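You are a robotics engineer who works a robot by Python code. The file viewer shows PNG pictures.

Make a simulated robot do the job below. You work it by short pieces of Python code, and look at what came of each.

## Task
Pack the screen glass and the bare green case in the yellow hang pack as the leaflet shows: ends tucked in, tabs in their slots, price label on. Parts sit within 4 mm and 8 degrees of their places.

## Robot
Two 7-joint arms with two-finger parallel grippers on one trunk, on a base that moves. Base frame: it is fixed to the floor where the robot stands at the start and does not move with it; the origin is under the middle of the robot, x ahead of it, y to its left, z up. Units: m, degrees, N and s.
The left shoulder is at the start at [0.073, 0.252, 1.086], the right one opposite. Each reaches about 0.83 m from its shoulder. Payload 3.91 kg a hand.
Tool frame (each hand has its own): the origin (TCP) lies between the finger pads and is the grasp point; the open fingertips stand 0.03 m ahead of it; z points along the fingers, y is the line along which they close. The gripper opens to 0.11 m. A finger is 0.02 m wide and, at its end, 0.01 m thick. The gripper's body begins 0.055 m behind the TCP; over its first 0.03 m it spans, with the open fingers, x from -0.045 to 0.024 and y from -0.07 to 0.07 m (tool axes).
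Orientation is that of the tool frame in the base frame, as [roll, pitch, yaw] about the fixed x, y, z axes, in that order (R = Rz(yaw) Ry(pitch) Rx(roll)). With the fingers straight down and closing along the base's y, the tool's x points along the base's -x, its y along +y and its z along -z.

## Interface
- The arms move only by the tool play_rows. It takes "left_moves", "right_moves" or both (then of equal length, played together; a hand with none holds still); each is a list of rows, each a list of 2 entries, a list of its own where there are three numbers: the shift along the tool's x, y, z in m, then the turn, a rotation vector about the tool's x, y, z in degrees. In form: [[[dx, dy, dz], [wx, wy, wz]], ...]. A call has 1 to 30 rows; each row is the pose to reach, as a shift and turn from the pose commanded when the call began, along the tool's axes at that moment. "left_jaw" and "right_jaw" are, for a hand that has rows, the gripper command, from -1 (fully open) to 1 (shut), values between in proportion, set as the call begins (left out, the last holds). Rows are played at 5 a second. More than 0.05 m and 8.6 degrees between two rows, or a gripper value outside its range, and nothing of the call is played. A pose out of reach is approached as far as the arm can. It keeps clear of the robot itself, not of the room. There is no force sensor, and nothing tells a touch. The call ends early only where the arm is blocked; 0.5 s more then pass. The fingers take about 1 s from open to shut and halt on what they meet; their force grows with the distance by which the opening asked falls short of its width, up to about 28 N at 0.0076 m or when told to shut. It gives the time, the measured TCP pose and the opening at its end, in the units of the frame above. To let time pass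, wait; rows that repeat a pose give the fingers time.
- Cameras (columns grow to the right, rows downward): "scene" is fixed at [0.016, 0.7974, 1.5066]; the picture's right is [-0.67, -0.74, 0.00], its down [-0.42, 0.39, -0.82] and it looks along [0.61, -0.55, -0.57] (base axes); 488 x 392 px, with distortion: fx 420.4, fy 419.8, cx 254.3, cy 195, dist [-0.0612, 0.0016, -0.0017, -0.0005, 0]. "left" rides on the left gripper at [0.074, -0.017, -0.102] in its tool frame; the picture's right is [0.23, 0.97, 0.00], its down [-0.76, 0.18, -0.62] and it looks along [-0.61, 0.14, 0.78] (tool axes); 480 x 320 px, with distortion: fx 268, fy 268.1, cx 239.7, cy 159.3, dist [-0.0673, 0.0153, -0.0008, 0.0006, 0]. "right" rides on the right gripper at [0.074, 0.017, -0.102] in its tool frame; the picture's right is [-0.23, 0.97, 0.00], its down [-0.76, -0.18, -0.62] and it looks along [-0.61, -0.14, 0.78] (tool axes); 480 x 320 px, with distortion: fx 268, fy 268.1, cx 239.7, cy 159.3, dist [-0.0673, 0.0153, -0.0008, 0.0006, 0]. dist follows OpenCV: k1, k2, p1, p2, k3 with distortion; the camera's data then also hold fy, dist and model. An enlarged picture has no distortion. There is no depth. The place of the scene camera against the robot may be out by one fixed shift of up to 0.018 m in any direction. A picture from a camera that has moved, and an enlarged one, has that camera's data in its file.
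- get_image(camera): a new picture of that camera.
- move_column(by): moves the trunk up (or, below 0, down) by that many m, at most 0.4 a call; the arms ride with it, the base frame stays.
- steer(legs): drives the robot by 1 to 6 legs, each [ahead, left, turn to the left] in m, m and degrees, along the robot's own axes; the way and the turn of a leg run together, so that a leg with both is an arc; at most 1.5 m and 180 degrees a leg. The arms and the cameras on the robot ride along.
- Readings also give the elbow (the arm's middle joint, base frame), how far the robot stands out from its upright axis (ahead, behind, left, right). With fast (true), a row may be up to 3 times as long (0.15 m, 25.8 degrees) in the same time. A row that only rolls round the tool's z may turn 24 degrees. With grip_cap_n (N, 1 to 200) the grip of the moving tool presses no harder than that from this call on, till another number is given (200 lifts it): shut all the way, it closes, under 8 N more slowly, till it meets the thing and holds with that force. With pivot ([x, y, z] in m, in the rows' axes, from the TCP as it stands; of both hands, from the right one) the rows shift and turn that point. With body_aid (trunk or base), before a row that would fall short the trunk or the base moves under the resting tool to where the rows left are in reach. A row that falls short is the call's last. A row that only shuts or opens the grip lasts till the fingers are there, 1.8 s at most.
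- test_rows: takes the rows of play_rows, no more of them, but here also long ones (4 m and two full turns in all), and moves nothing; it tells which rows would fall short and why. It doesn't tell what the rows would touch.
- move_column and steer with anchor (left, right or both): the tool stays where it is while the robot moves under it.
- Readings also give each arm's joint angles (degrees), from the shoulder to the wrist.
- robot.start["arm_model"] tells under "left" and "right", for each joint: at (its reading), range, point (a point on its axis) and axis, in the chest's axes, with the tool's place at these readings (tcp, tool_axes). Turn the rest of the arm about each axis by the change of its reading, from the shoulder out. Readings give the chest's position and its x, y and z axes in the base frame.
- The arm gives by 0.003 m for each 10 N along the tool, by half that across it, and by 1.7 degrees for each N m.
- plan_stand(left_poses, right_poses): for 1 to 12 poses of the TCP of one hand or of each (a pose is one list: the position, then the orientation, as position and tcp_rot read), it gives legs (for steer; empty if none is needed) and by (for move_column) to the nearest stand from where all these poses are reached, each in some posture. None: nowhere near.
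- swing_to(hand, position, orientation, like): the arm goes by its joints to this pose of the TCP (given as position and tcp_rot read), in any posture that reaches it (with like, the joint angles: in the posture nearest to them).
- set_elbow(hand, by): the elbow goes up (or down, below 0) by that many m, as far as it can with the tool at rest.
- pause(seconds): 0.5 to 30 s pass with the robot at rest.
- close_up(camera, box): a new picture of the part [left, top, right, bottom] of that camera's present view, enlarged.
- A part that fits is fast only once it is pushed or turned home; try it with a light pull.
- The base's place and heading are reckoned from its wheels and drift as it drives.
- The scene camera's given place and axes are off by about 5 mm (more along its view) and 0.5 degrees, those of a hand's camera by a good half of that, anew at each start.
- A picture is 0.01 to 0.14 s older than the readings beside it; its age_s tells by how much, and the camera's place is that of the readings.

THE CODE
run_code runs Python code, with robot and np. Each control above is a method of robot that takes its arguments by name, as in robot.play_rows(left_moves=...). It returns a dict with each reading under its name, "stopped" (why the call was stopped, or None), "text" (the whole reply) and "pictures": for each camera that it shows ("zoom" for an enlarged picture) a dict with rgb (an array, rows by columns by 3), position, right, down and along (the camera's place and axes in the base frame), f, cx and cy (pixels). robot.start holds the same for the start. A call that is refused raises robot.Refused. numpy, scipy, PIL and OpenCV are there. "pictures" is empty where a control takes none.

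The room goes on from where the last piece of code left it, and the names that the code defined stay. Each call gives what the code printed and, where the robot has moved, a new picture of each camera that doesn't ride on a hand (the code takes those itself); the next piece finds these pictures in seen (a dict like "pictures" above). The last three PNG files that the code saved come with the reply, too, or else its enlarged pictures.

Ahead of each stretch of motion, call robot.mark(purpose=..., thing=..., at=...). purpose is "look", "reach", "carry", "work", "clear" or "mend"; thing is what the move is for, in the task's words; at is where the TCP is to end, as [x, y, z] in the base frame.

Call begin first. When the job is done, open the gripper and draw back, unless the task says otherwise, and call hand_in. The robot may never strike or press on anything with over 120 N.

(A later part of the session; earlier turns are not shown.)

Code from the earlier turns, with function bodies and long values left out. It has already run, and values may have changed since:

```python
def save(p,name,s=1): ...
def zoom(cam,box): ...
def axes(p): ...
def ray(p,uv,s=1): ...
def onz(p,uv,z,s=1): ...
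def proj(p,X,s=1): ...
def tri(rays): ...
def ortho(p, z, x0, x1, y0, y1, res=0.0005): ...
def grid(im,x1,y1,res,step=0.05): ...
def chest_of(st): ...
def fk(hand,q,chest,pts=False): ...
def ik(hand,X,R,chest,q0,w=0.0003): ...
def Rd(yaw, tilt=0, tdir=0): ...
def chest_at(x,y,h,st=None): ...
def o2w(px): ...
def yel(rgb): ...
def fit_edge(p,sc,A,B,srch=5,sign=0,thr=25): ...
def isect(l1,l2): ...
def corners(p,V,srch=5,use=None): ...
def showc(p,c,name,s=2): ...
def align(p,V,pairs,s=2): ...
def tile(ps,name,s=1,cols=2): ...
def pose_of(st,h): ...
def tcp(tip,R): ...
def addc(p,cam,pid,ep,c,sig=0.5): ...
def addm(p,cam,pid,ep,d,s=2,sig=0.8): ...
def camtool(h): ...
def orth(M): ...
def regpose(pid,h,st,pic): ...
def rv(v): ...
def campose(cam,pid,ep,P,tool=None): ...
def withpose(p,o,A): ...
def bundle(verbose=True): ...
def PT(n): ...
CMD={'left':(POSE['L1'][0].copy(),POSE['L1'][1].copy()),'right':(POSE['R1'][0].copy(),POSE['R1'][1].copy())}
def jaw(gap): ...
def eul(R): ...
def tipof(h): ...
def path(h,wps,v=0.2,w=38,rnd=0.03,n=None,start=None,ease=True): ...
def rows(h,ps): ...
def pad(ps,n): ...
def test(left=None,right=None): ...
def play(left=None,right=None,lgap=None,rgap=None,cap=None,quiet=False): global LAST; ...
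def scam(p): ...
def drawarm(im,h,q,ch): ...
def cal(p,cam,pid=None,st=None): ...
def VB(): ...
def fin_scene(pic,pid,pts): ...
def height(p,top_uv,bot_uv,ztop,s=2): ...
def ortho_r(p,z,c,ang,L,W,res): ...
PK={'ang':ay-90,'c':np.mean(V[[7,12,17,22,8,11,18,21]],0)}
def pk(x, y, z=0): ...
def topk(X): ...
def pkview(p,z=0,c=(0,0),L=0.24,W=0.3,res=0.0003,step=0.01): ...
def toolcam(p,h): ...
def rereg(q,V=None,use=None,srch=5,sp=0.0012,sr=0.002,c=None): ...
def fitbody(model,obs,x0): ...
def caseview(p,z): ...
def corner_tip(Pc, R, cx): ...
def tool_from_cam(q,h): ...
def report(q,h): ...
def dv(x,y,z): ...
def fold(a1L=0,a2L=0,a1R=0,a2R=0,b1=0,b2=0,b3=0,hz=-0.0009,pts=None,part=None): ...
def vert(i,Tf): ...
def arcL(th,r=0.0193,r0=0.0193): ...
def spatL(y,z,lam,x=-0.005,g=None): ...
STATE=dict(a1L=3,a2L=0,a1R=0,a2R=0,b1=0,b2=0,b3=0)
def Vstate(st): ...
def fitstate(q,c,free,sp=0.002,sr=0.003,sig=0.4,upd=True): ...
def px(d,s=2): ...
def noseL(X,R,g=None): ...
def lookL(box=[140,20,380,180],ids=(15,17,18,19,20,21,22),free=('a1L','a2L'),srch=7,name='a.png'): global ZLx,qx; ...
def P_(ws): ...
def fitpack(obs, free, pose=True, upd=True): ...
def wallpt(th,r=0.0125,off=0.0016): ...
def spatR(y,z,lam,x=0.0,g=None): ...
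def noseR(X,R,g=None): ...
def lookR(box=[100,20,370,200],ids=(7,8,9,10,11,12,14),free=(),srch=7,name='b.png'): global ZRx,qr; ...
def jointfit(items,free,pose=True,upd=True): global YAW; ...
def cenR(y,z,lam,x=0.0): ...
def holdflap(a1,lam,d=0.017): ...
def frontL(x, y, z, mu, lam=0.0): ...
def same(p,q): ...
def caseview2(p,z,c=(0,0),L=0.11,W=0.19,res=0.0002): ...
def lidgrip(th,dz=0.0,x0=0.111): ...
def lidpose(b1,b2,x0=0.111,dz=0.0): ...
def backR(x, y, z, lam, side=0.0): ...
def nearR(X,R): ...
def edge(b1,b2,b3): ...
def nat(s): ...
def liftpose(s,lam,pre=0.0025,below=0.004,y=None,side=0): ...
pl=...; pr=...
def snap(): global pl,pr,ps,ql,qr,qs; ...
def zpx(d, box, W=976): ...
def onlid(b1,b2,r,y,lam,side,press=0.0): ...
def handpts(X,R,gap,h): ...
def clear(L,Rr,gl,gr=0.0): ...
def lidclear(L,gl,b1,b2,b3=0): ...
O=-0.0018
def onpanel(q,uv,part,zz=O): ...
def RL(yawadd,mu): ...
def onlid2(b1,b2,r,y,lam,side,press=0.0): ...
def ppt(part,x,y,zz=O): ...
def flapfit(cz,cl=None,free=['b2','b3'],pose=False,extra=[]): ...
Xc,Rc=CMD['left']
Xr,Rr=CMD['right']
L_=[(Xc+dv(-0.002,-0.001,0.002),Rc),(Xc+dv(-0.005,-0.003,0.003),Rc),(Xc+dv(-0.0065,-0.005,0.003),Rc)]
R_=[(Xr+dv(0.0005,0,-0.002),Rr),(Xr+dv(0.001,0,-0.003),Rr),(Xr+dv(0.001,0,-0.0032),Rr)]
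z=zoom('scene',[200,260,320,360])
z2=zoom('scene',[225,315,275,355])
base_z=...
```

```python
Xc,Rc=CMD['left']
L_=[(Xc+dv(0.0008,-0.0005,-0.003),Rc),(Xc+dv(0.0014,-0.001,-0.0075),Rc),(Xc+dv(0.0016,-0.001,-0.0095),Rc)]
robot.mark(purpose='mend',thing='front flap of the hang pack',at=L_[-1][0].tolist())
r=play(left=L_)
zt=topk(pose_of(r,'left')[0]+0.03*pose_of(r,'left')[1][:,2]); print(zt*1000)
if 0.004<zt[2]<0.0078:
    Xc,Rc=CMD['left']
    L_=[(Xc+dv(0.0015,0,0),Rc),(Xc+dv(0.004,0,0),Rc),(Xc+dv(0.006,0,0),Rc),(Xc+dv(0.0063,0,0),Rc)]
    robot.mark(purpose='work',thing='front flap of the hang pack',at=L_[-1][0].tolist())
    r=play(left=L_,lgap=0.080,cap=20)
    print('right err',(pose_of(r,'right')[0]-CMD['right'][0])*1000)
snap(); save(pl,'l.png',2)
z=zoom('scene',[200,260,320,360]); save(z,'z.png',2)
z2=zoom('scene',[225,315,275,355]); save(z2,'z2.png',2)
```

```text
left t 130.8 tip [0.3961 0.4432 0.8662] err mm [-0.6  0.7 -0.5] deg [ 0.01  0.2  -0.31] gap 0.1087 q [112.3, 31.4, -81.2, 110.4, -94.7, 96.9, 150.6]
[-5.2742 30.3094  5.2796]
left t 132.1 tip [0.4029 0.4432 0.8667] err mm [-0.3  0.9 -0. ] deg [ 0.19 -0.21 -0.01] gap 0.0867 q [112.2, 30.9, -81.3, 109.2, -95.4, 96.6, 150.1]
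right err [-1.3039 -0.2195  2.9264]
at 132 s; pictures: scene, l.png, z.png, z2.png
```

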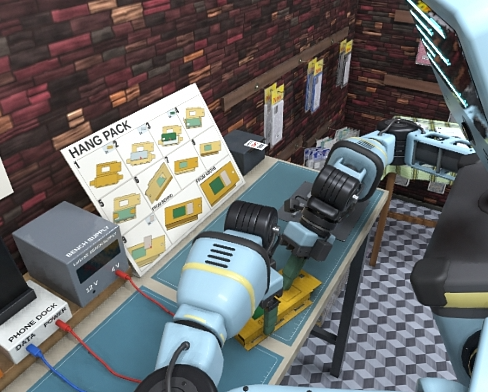

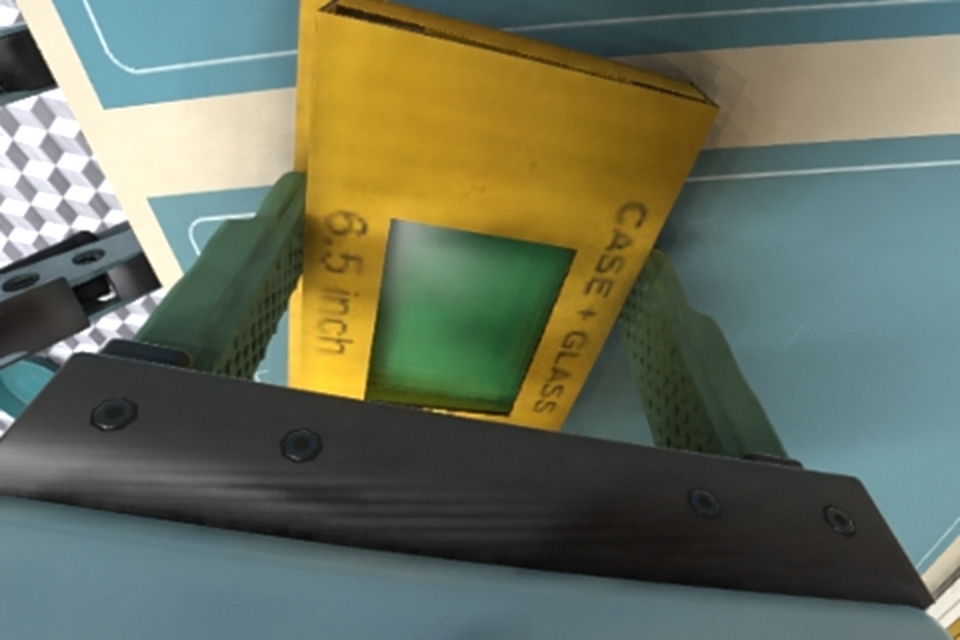

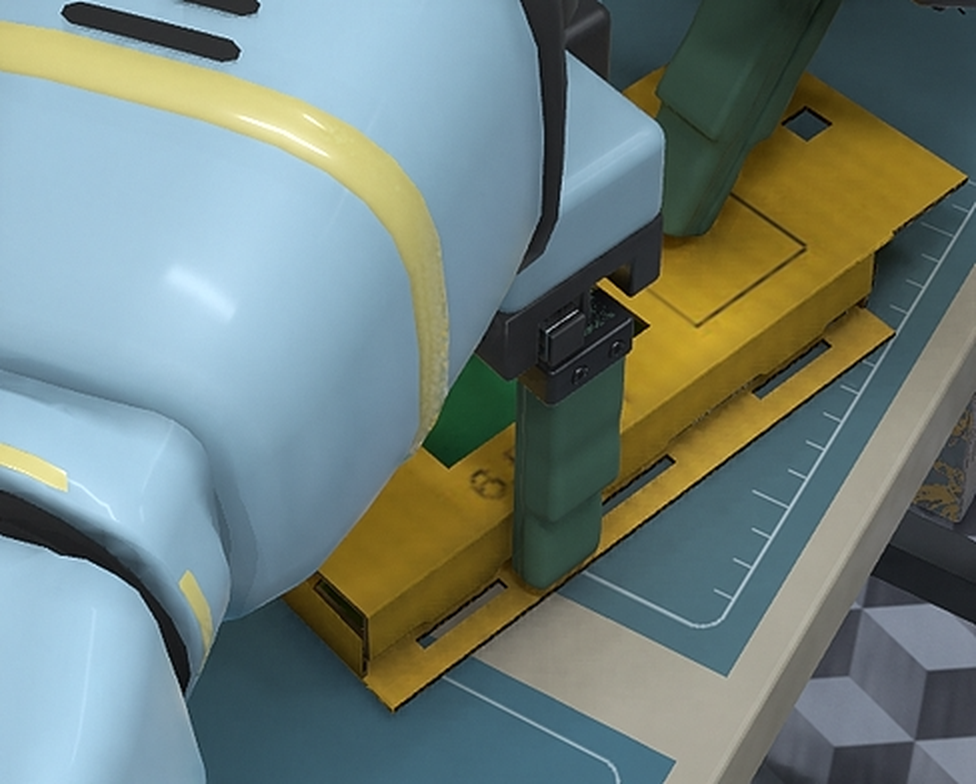

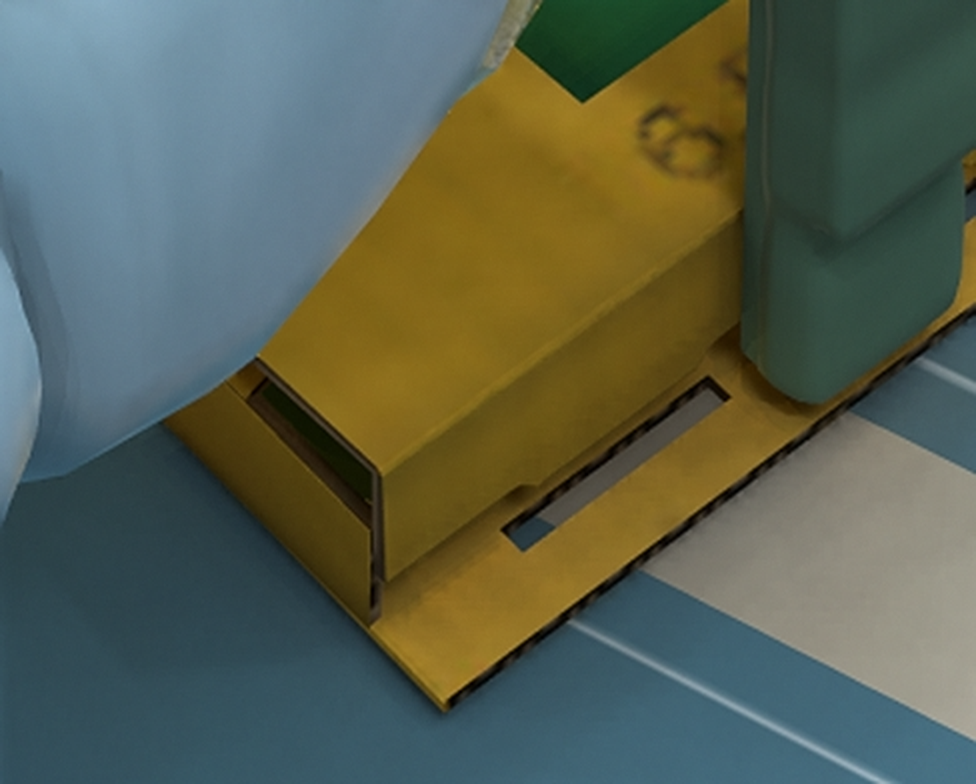

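```python
STATE.update(b1=90,b2=84,b3=95)
qz2=scam(z2)
cz2=px({('flap',.1612,.0832,O):(386,580),('lid',.1268,.0422,O):(582,103),('base',-.0519,.0838,0):(445,708),('flap',.1636,.0653,O):(535,486),('flap',.1636,.045,O):(697,369)})
base_z={('lid',.1458,-.119,O):(967,178),('lid',.1268,.0422,O):(448,467),('lid',.1347,-.0317,O):(697,326),('lid',.1347,-.0704,O):(806,247),('base',-.0519,.0838,0):(393,708),('base',-.0519,-.0837,0):(895,333),('lid',.0979,-.1089,O):(806,104),('lid',.1079,-.1089,O):(832,122)}
q=flapfit({**base_z,('flap',.1612,-.0832,O):(870,297)},
  {('lid',.1268,.0422,O):(391,218),('lid',.1268,-.024,O):(364,400),('lid',.0788,.0422,O):(577,249),('lid',.0788,-.024,O):(509,416),('lid',.06,.0832,O):(719,107)},free=['b1','b2','b3'],pose=True,extra=[(qz2,cz2,False)])
for u in [(500,530),(524,552),(732,396),(710,374)]: print('slot',(onpanel(qz2,(np.array(u)+.5)/2-.5,'base',0)*1000).round(1))
for u in [(376,616),(372,622)]: print('wall foot',(onpanel(qz2,(np.array(u)+.5)/2-.5,'base',0)*1000).round(1))
print('tab outer',ppt('flap',.1636,.055,O)*1000,'inner',ppt('flap',.1636,.055,0)*1000)
z4=zoom('scene',[272,282,322,322]); save(z4,'z4.png',2)
```

```text
pack shift mm [ 0.3 -0.1] deg -0.02 {'b1': 86.6, 'b2': 88.0, 'b3': 95.5} maxres px 3.4
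left tip in pack mm [ 0.9 30.7  5.5] minus cmd [-0.6  1.  -0.3] rot [ 0.16 -0.13  0.06]
front tip edge [-42.5  30.7   5.4] rear [44.2 30.6  5.6]
C2 [44.   0.  15.6] C3 [-41.9   0.   23.7] edge outer [-42.8   0.    8.3] tab tip inner [-41.    0.    5.9]
slot [-41.   67.9  -0. ]
slot [-44.2  67.8   0. ]
slot [-44.1  41.8   0. ]
slot [-40.9  41.7  -0. ]
wall foot [-40.5  82.5   0. ]
wall foot [-40.7  83.2   0. ]
tab outer [-42.8168  55.       5.8996] inner [-41.0168  55.       5.9024]
at 132 s; pictures: z4.png
```

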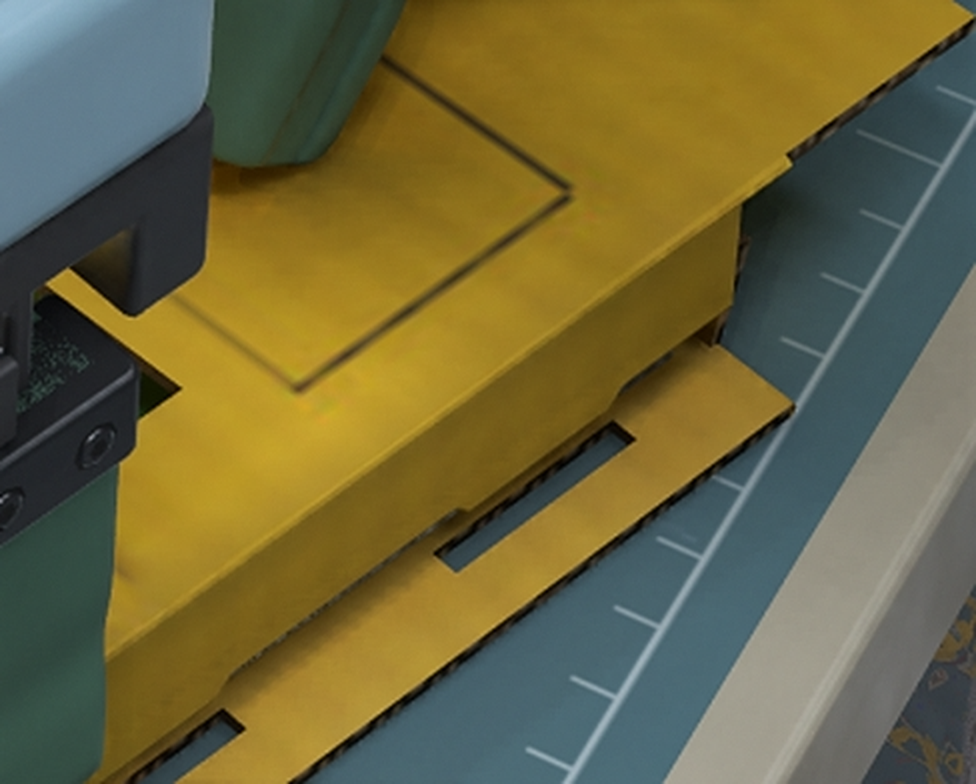

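```python
Xc,Rc=CMD['left']; Xr,Rr=CMD['right']
fl=[0.15,0.45,0.75,0.95,1,1]; fr=[0.08,0.27,0.5,0.72,0.92,1]
L_=[(Xc+f*dv(-0.0003,0,-0.0058),Rc) for f in fl]
R_=[(Xr+f*dv(0,0,-0.0092),Rr) for f in fr]
robot.mark(purpose='work',thing='tabs into their slots',at=R_[-1][0].tolist())
r=play(left=L_,right=R_,cap=11)
snap(); save(pl,'l.png',2)
z=zoom('scene',[200,260,320,360]); save(z,'z.png',2)
z2=zoom('scene',[225,315,275,355]); save(z2,'z2.png',2)
```

```text
left t 133.9 tip [0.4022 0.4435 0.8622] err mm [-1.1  1.3  1.3] deg [ 0.06 -0.9  -0.01] gap 0.0872 q [111.7, 31.2, -81.4, 109.7, -96.2, 96.0, 150.4]
right t 133.9 tip [0.3989 0.3642 0.8835] err mm [-1.4  0.5  8.7] deg [ 0.37 -0.69  0.21] gap 0.0 q [109.1, 29.9, -83.1, 120.7, -109.7, 63.6, 108.8]
at 134 s; pictures: scene, l.png, z.png, z2.png
```

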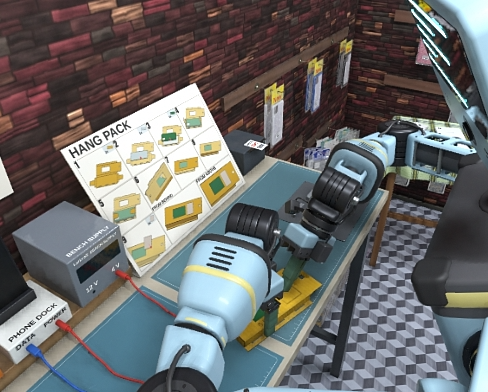

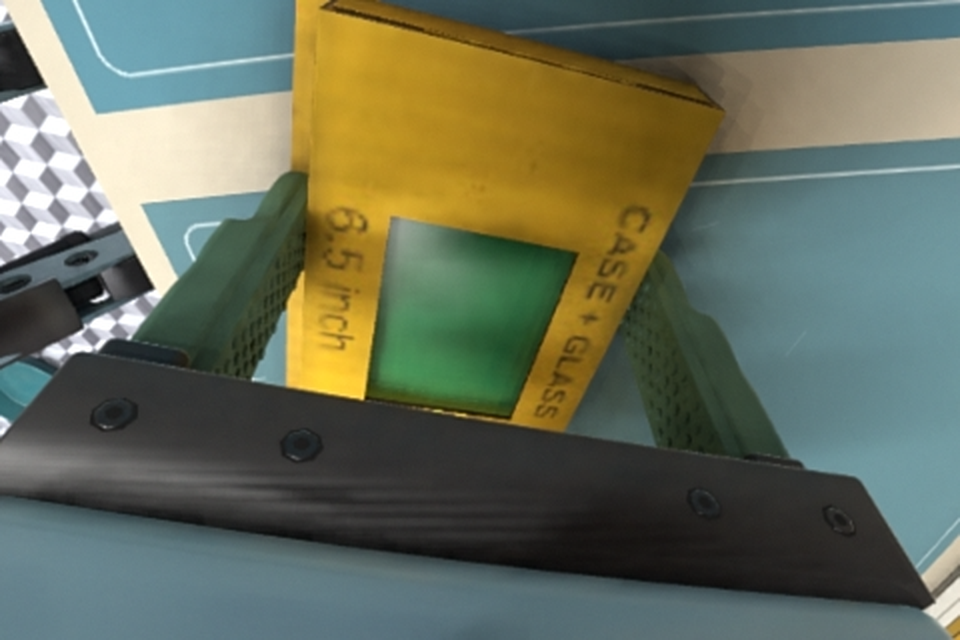

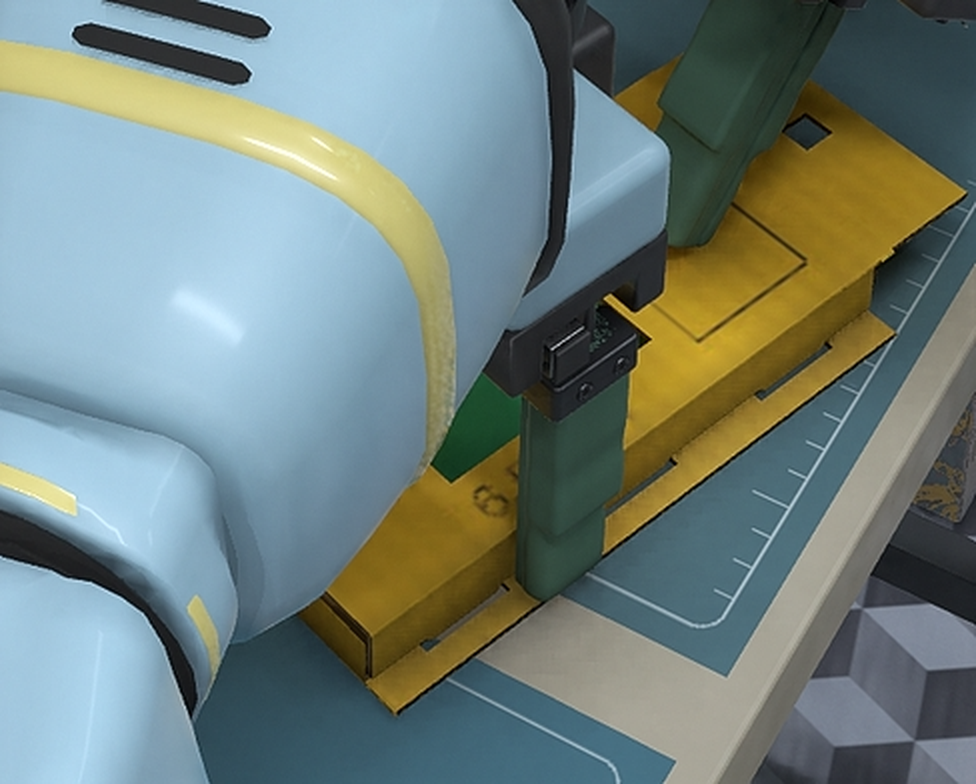

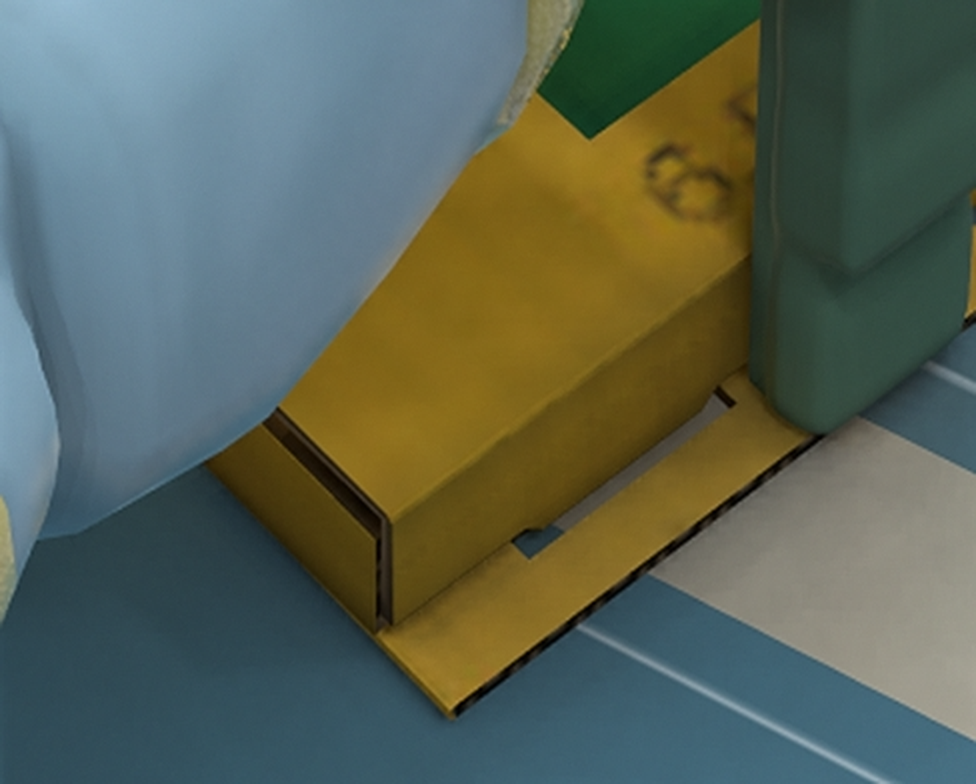

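```python
STATE.update(b1=88,b2=90,b3=92)
qz2=scam(z2)
cz2=px({('flap',.1612,.0832,O):(393,625),('lid',.1268,.0422,O):(589,139),('base',-.0519,.0838,0):(452,712),('flap',.1636,.0653,O):(541,531),('flap',.1636,.045,O):(704,411),('base',-.04415,.0678,0):(531,559),('base',-.04415,.0418,0):(738,402)})
base_z={('lid',.1458,-.119,O):(967,194),('lid',.1268,.0422,O):(451,482),('lid',.1347,-.0317,O):(699,341),('lid',.1347,-.0704,O):(807,262),('base',-.0519,.0838,0):(396,711),('base',-.0519,-.0837,0):(895,334),('lid',.0979,-.1089,O):(806,114),('lid',.1079,-.1089,O):(832,133)}
q=flapfit({**base_z,('flap',.1612,-.0832,O):(871,310)},
  {('lid',.1268,.0422,O):(391,216),('lid',.1268,-.024,O):(364,398),('lid',.0788,.0422,O):(579,253),('lid',.0788,-.024,O):(511,419),('lid',.06,.0832,O):(724,112)},free=['b1','b2','b3'],pose=True,extra=[(qz2,cz2,False)])
print('tab outer',ppt('flap',.1636,.055,O)*1000,'inner',ppt('flap',.1636,.055,0)*1000)
z4=zoom('scene',[285,292,315,316]); save(z4,'z4.png',2)
z5=zoom('scene',[240,328,268,352]); save(z5,'z5.png',2)
```

```text
pack shift mm [-0.8 -0. ] deg 0.07 {'b1': 85.6, 'b2': 92.8, 'b3': 91.9} maxres px 1.7
left tip in pack mm [ 1.  30.7  2.3] minus cmd [-1.   1.1  2.3] rot [ 0.03 -0.8   0.07]
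front tip edge [-42.6  30.8   1.7] rear [44.6 30.7  2.9]
C2 [44.3  0.  15.6] C3 [-42.   0.  18.] edge outer [-42.8   0.    2.6] tab tip inner [-41.    0.    0.2]
tab outer [-42.7935  55.       0.1596] inner [-40.9936  55.       0.17  ]
at 134 s; pictures: z4.png, z5.png
```

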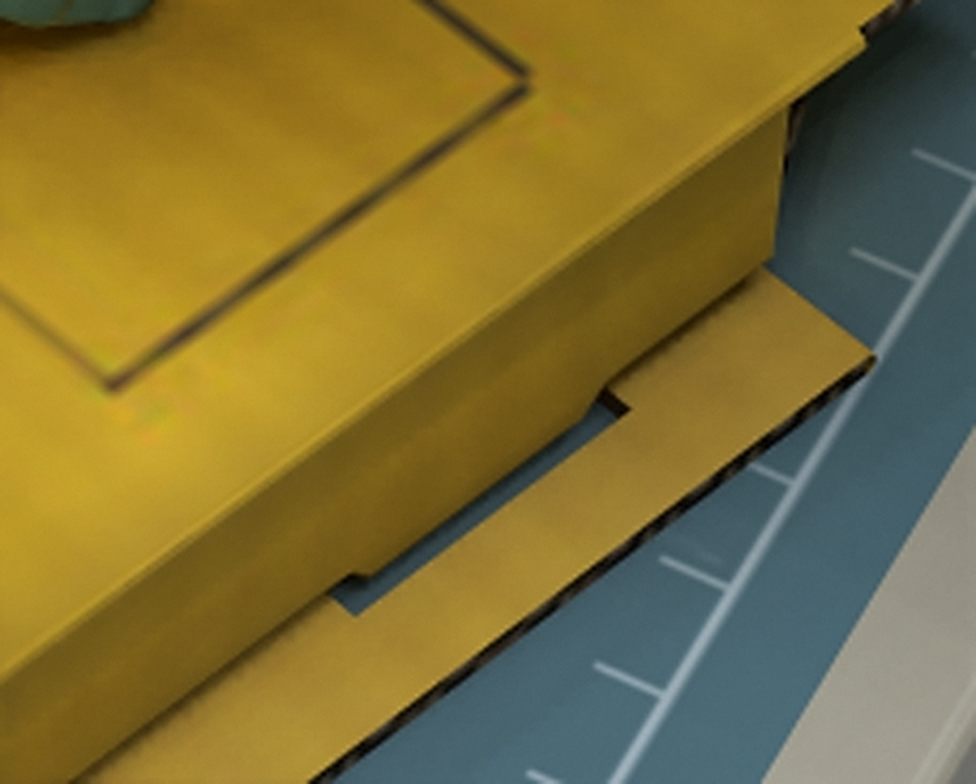

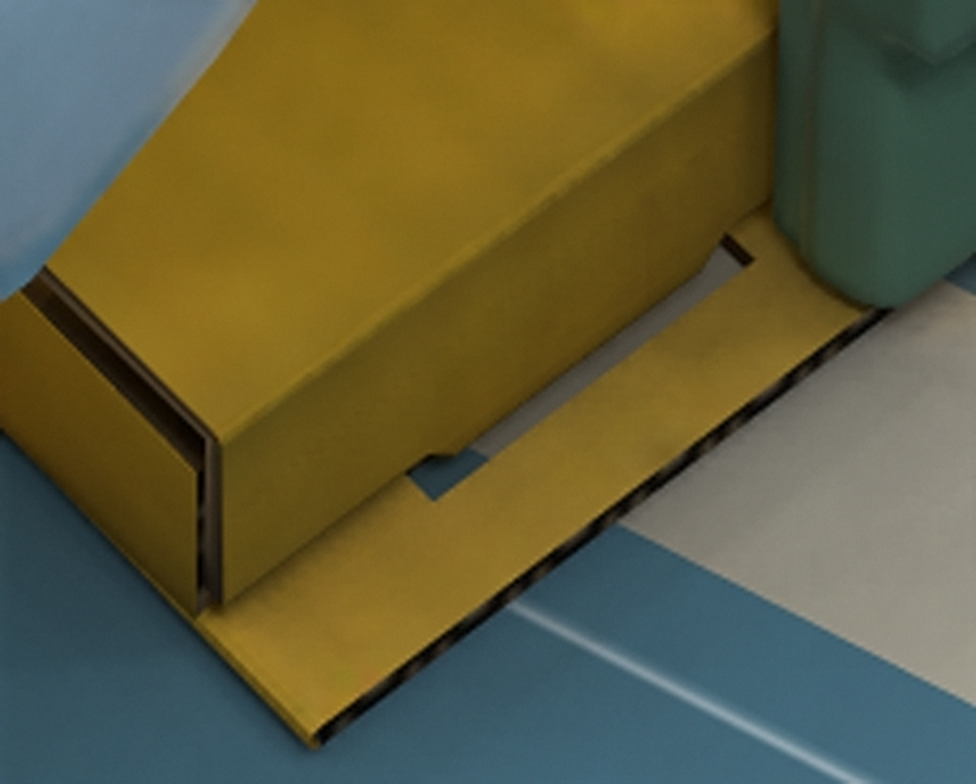

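```python
Xc,Rc=CMD['left']; Xr,Rr=CMD['right']
fl=[0.35,0.75,1,1]; fr=[0,0.2,0.7,1]
L_=[(Xc+f*dv(-0.0017,0,0),Rc) for f in fl]
R_=[(Xr+f*dv(-0.0015,0,0)+g*dv(0,0,-0.0015),Rr) for f,g in zip(fl,fr)]
robot.mark(purpose='work',thing='tabs into their slots',at=R_[-1][0].tolist())
r=play(left=L_,right=R_)
snap()
z=zoom('scene',[200,260,320,360]); save(z,'z.png',2)
z4=zoom('scene',[285,292,315,316]); save(z4,'z4.png',2)
z5=zoom('scene',[240,328,268,352]); save(z5,'z5.png',2)
```

```text
left t 134.9 tip [0.4015 0.4436 0.8622] err mm [0.1 1.3 1.3] deg [ 0.08 -0.6   0.19] gap 0.0871 q [111.7, 31.3, -81.4, 109.9, -96.2, 96.0, 150.6]
right t 134.9 tip [0.3986 0.3643 0.8832] err mm [-0.3  0.4  9.9] deg [ 0.66 -0.9   0.42] gap 0.0 q [108.9, 30.0, -83.1, 121.0, -110.2, 63.5, 109.0]
at 135 s; pictures: scene, z.png, z4.png, z5.png
```

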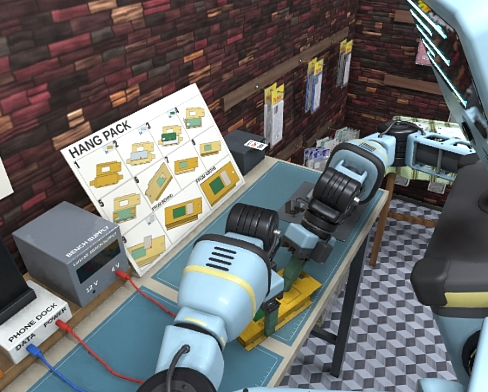

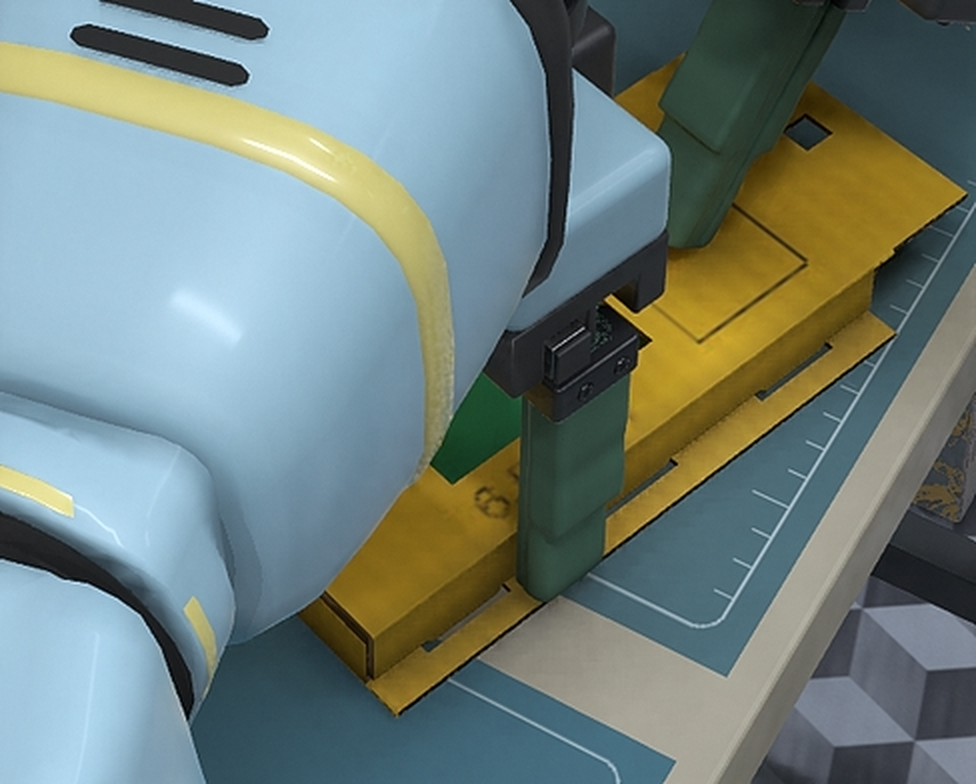

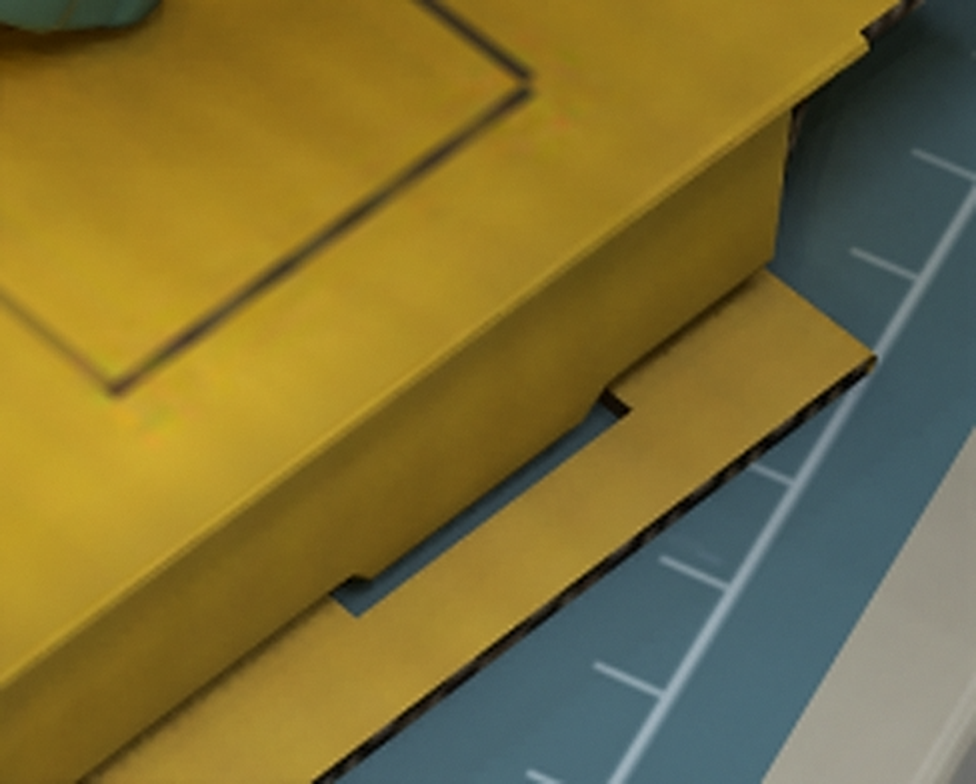

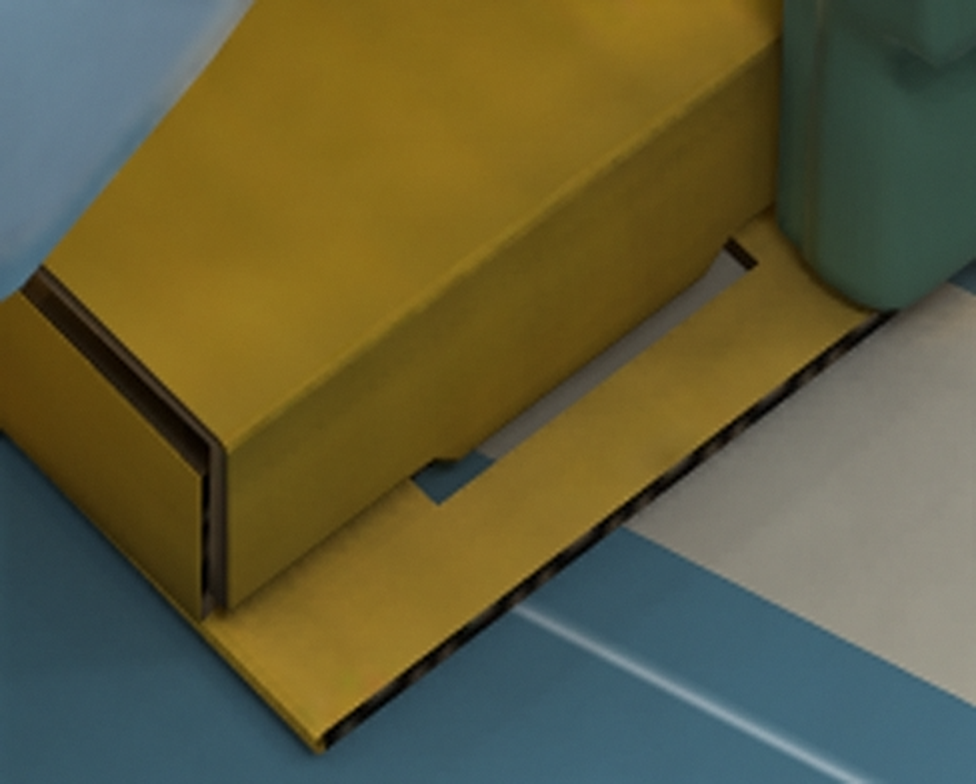

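```python
Xc,Rc=CMD['left']; Xr,Rr=CMD['right']
L_=[(Xc+dv(0,0,0.0006),Rc)]+[(Xc+dv(0,0,0.001),Rc)]*4
R_=[(Xr+dv(0,0,d),Rr) for d in (0.003,0.0045,0.0035,0.0015,0.0003)]
robot.mark(purpose='work',thing='tabs into their slots',at=R_[-1][0].tolist())
r=play(left=L_,right=R_,lgap=0.0864,cap=200)
snap()
z=zoom('scene',[200,260,320,360]); save(z,'z.png',2)
z4=zoom('scene',[285,292,315,316]); save(z4,'z4.png',2)
z5=zoom('scene',[240,328,268,352]); save(z5,'z5.png',2)
```

```text
left t 136.1 tip [0.4003 0.443  0.8624] err mm [-1.   0.7  0.5] deg [-0.02 -0.4   0.09] gap 0.0877 q [111.7, 31.3, -81.4, 109.8, -96.0, 96.2, 150.4]
right t 136.1 tip [0.3974 0.3643 0.8818] err mm [-1.5  0.4  8.2] deg [ 0.46 -0.79  0.22] gap 0.0 q [108.9, 29.8, -83.0, 120.9, -110.1, 63.8, 109.1]
at 136 s; pictures: scene, z.png, z4.png, z5.png
```

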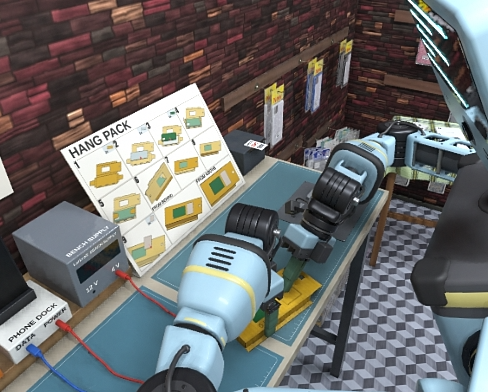

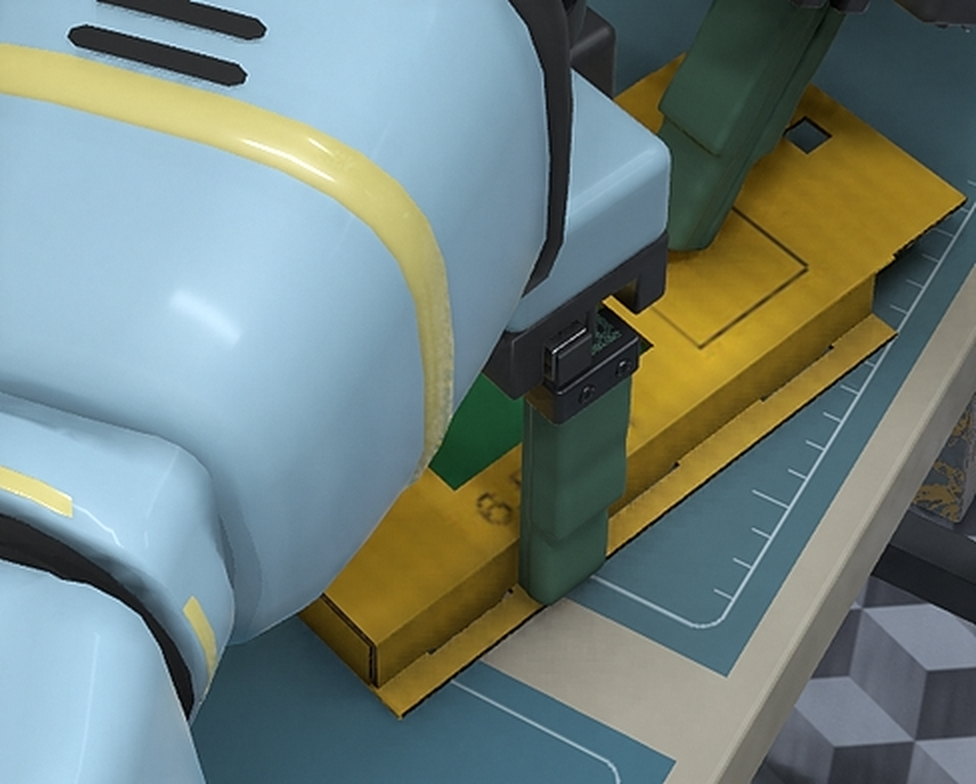

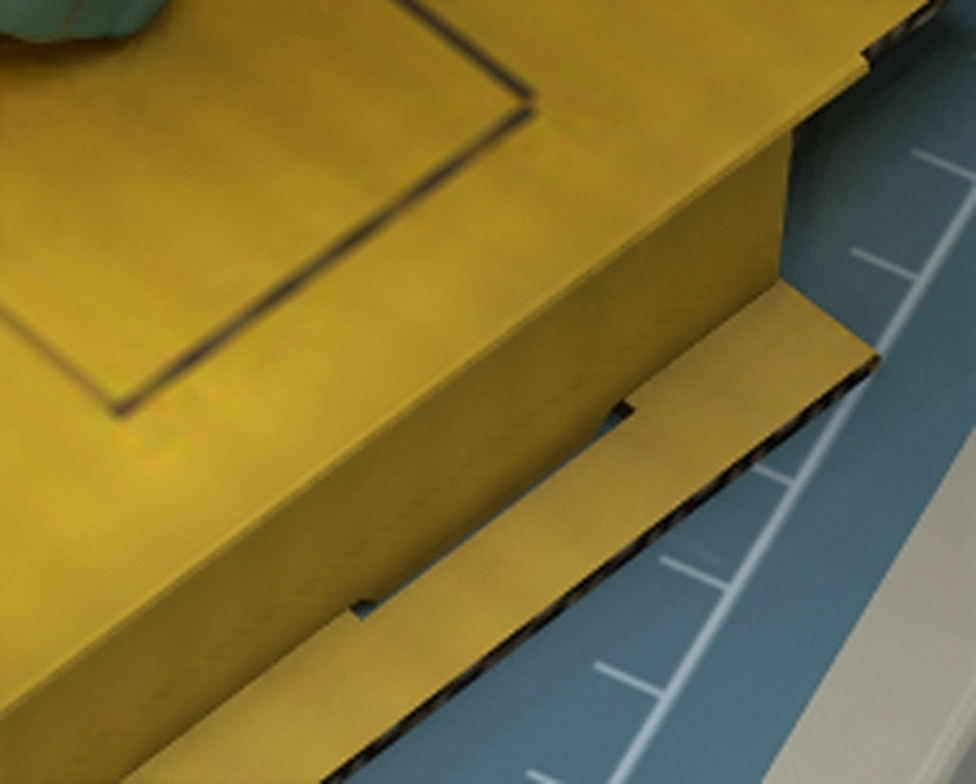

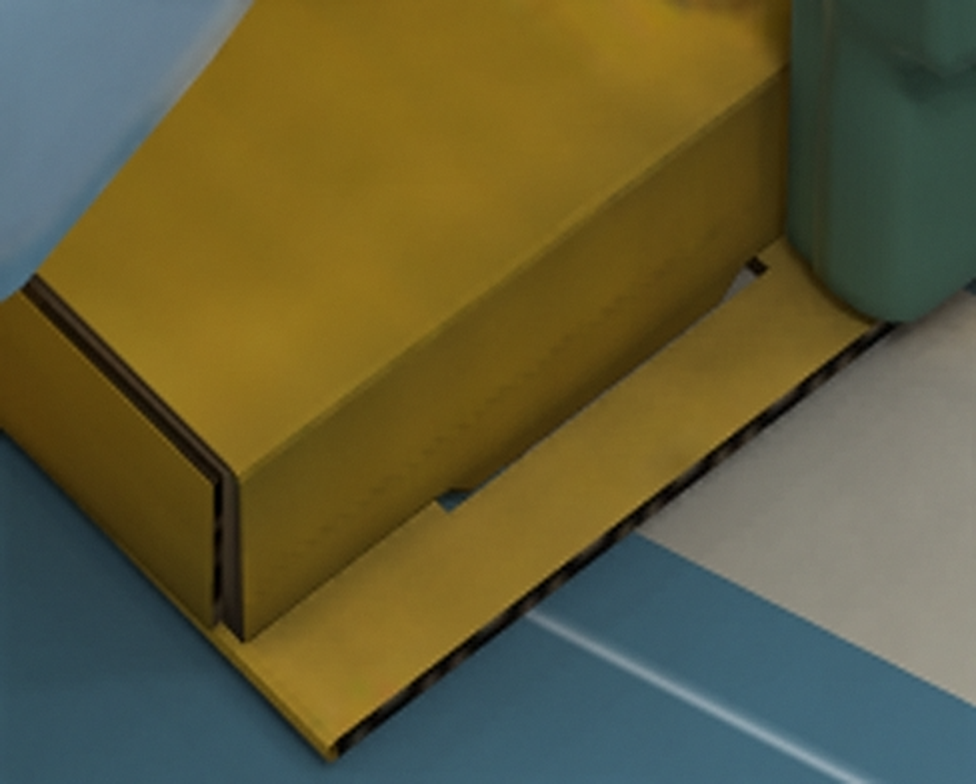

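```python
Xc,Rc=CMD['left']; Xr,Rr=CMD['right']
L_=[(Xc+dv(0,0,d),Rc) for d in (0.0015,0.006,0.014,0.024,0.033,0.040,0.044)]
R_=[(Xr+dv(0,-0.35*max(0,d-0.010),d),Rr) for d in (0,0,0.002,0.006,0.012,0.022,0.028)]
robot.mark(purpose='clear',thing='hang pack',at=L_[-1][0].tolist())
r=play(left=L_,right=R_,lgap=0.100)
snap()
z=zoom('scene',[200,260,320,360]); save(z,'z.png',2)
z4=zoom('scene',[285,292,315,316]); save(z4,'z4.png',2)
z5=zoom('scene',[240,328,268,352]); save(z5,'z5.png',2)
```

```text
left t 138.0 tip [0.4006 0.443  0.9063] err mm [-0.4  0.7  0.4] deg [ 0.    0.1  -0.41] gap 0.0992 q [116.3, 30.7, -79.2, 109.3, -90.2, 99.5, 150.6]
right t 138.0 tip [0.395  0.3582 0.9018] err mm [-3.5  0.9  0.4] deg [-0.22 -0.46  0.2 ] gap 0.0 q [111.7, 30.4, -82.0, 121.9, -106.5, 65.3, 109.6]
at 138 s; pictures: scene, z.png, z4.png, z5.png
```

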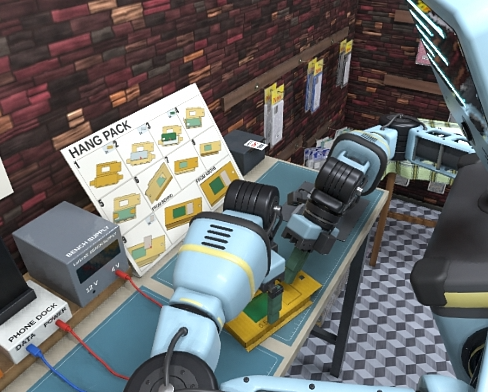

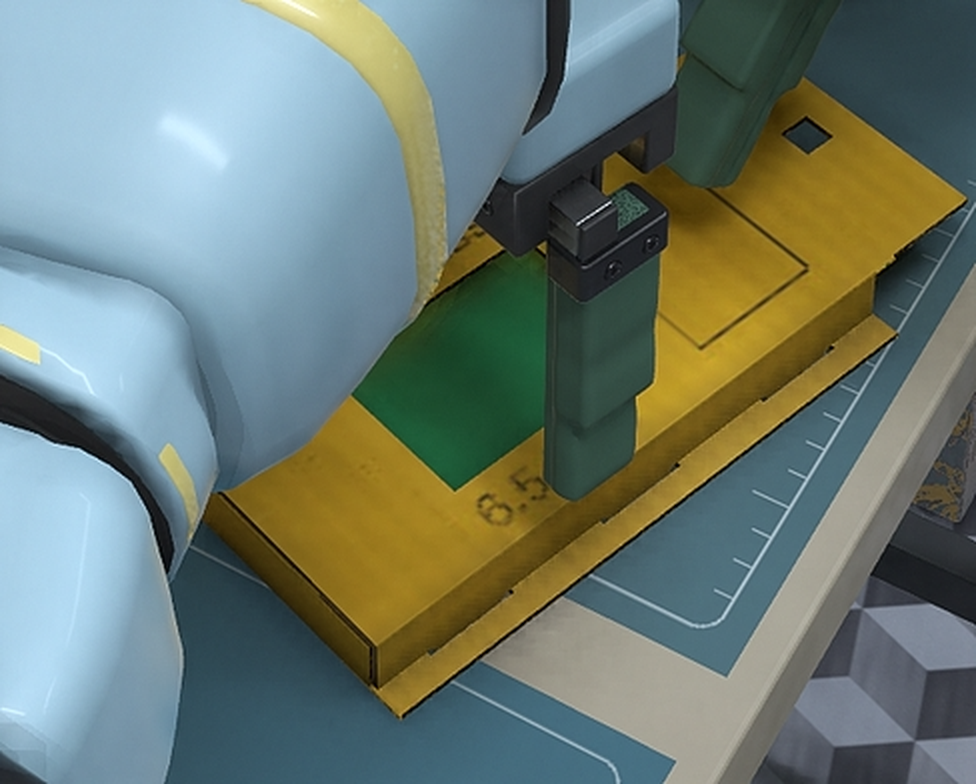

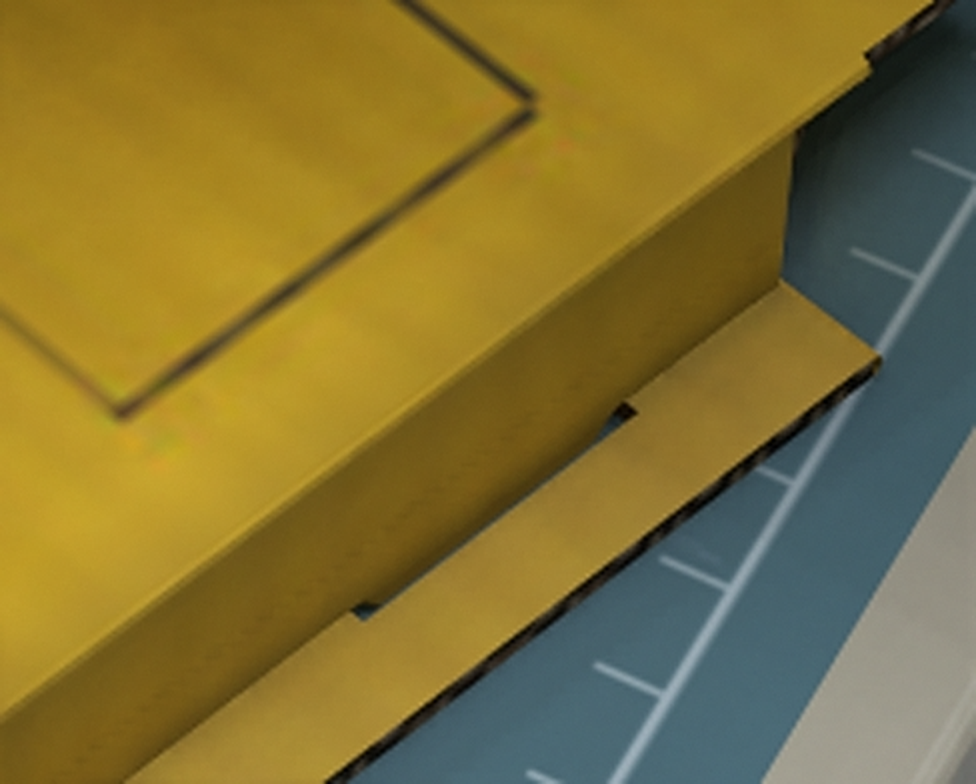

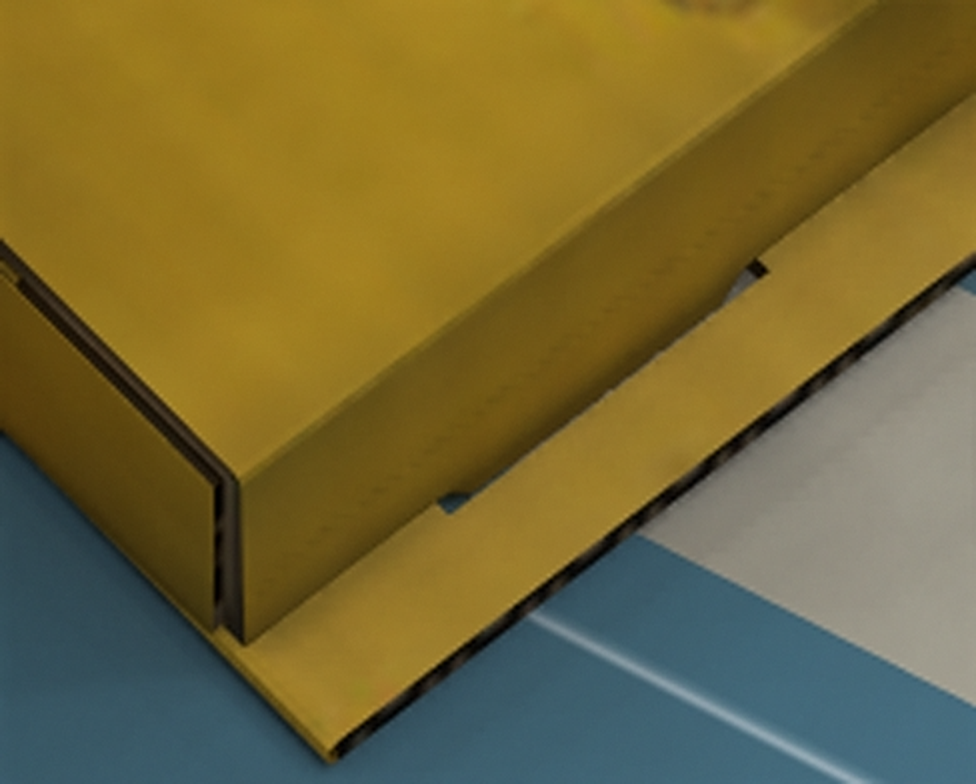

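```python
save(pr,'r.png',2)
zd=zoom('scene',[222,122,278,168]); zq=zoom('scene',[110,222,180,278]); za=zoom('scene',[195,160,243,210])
save(zd,'zd.png',2)
tile([zq,za],'t.png',1.5)
```

```text
at 138 s; pictures: r.png, zd.png, t.png
```

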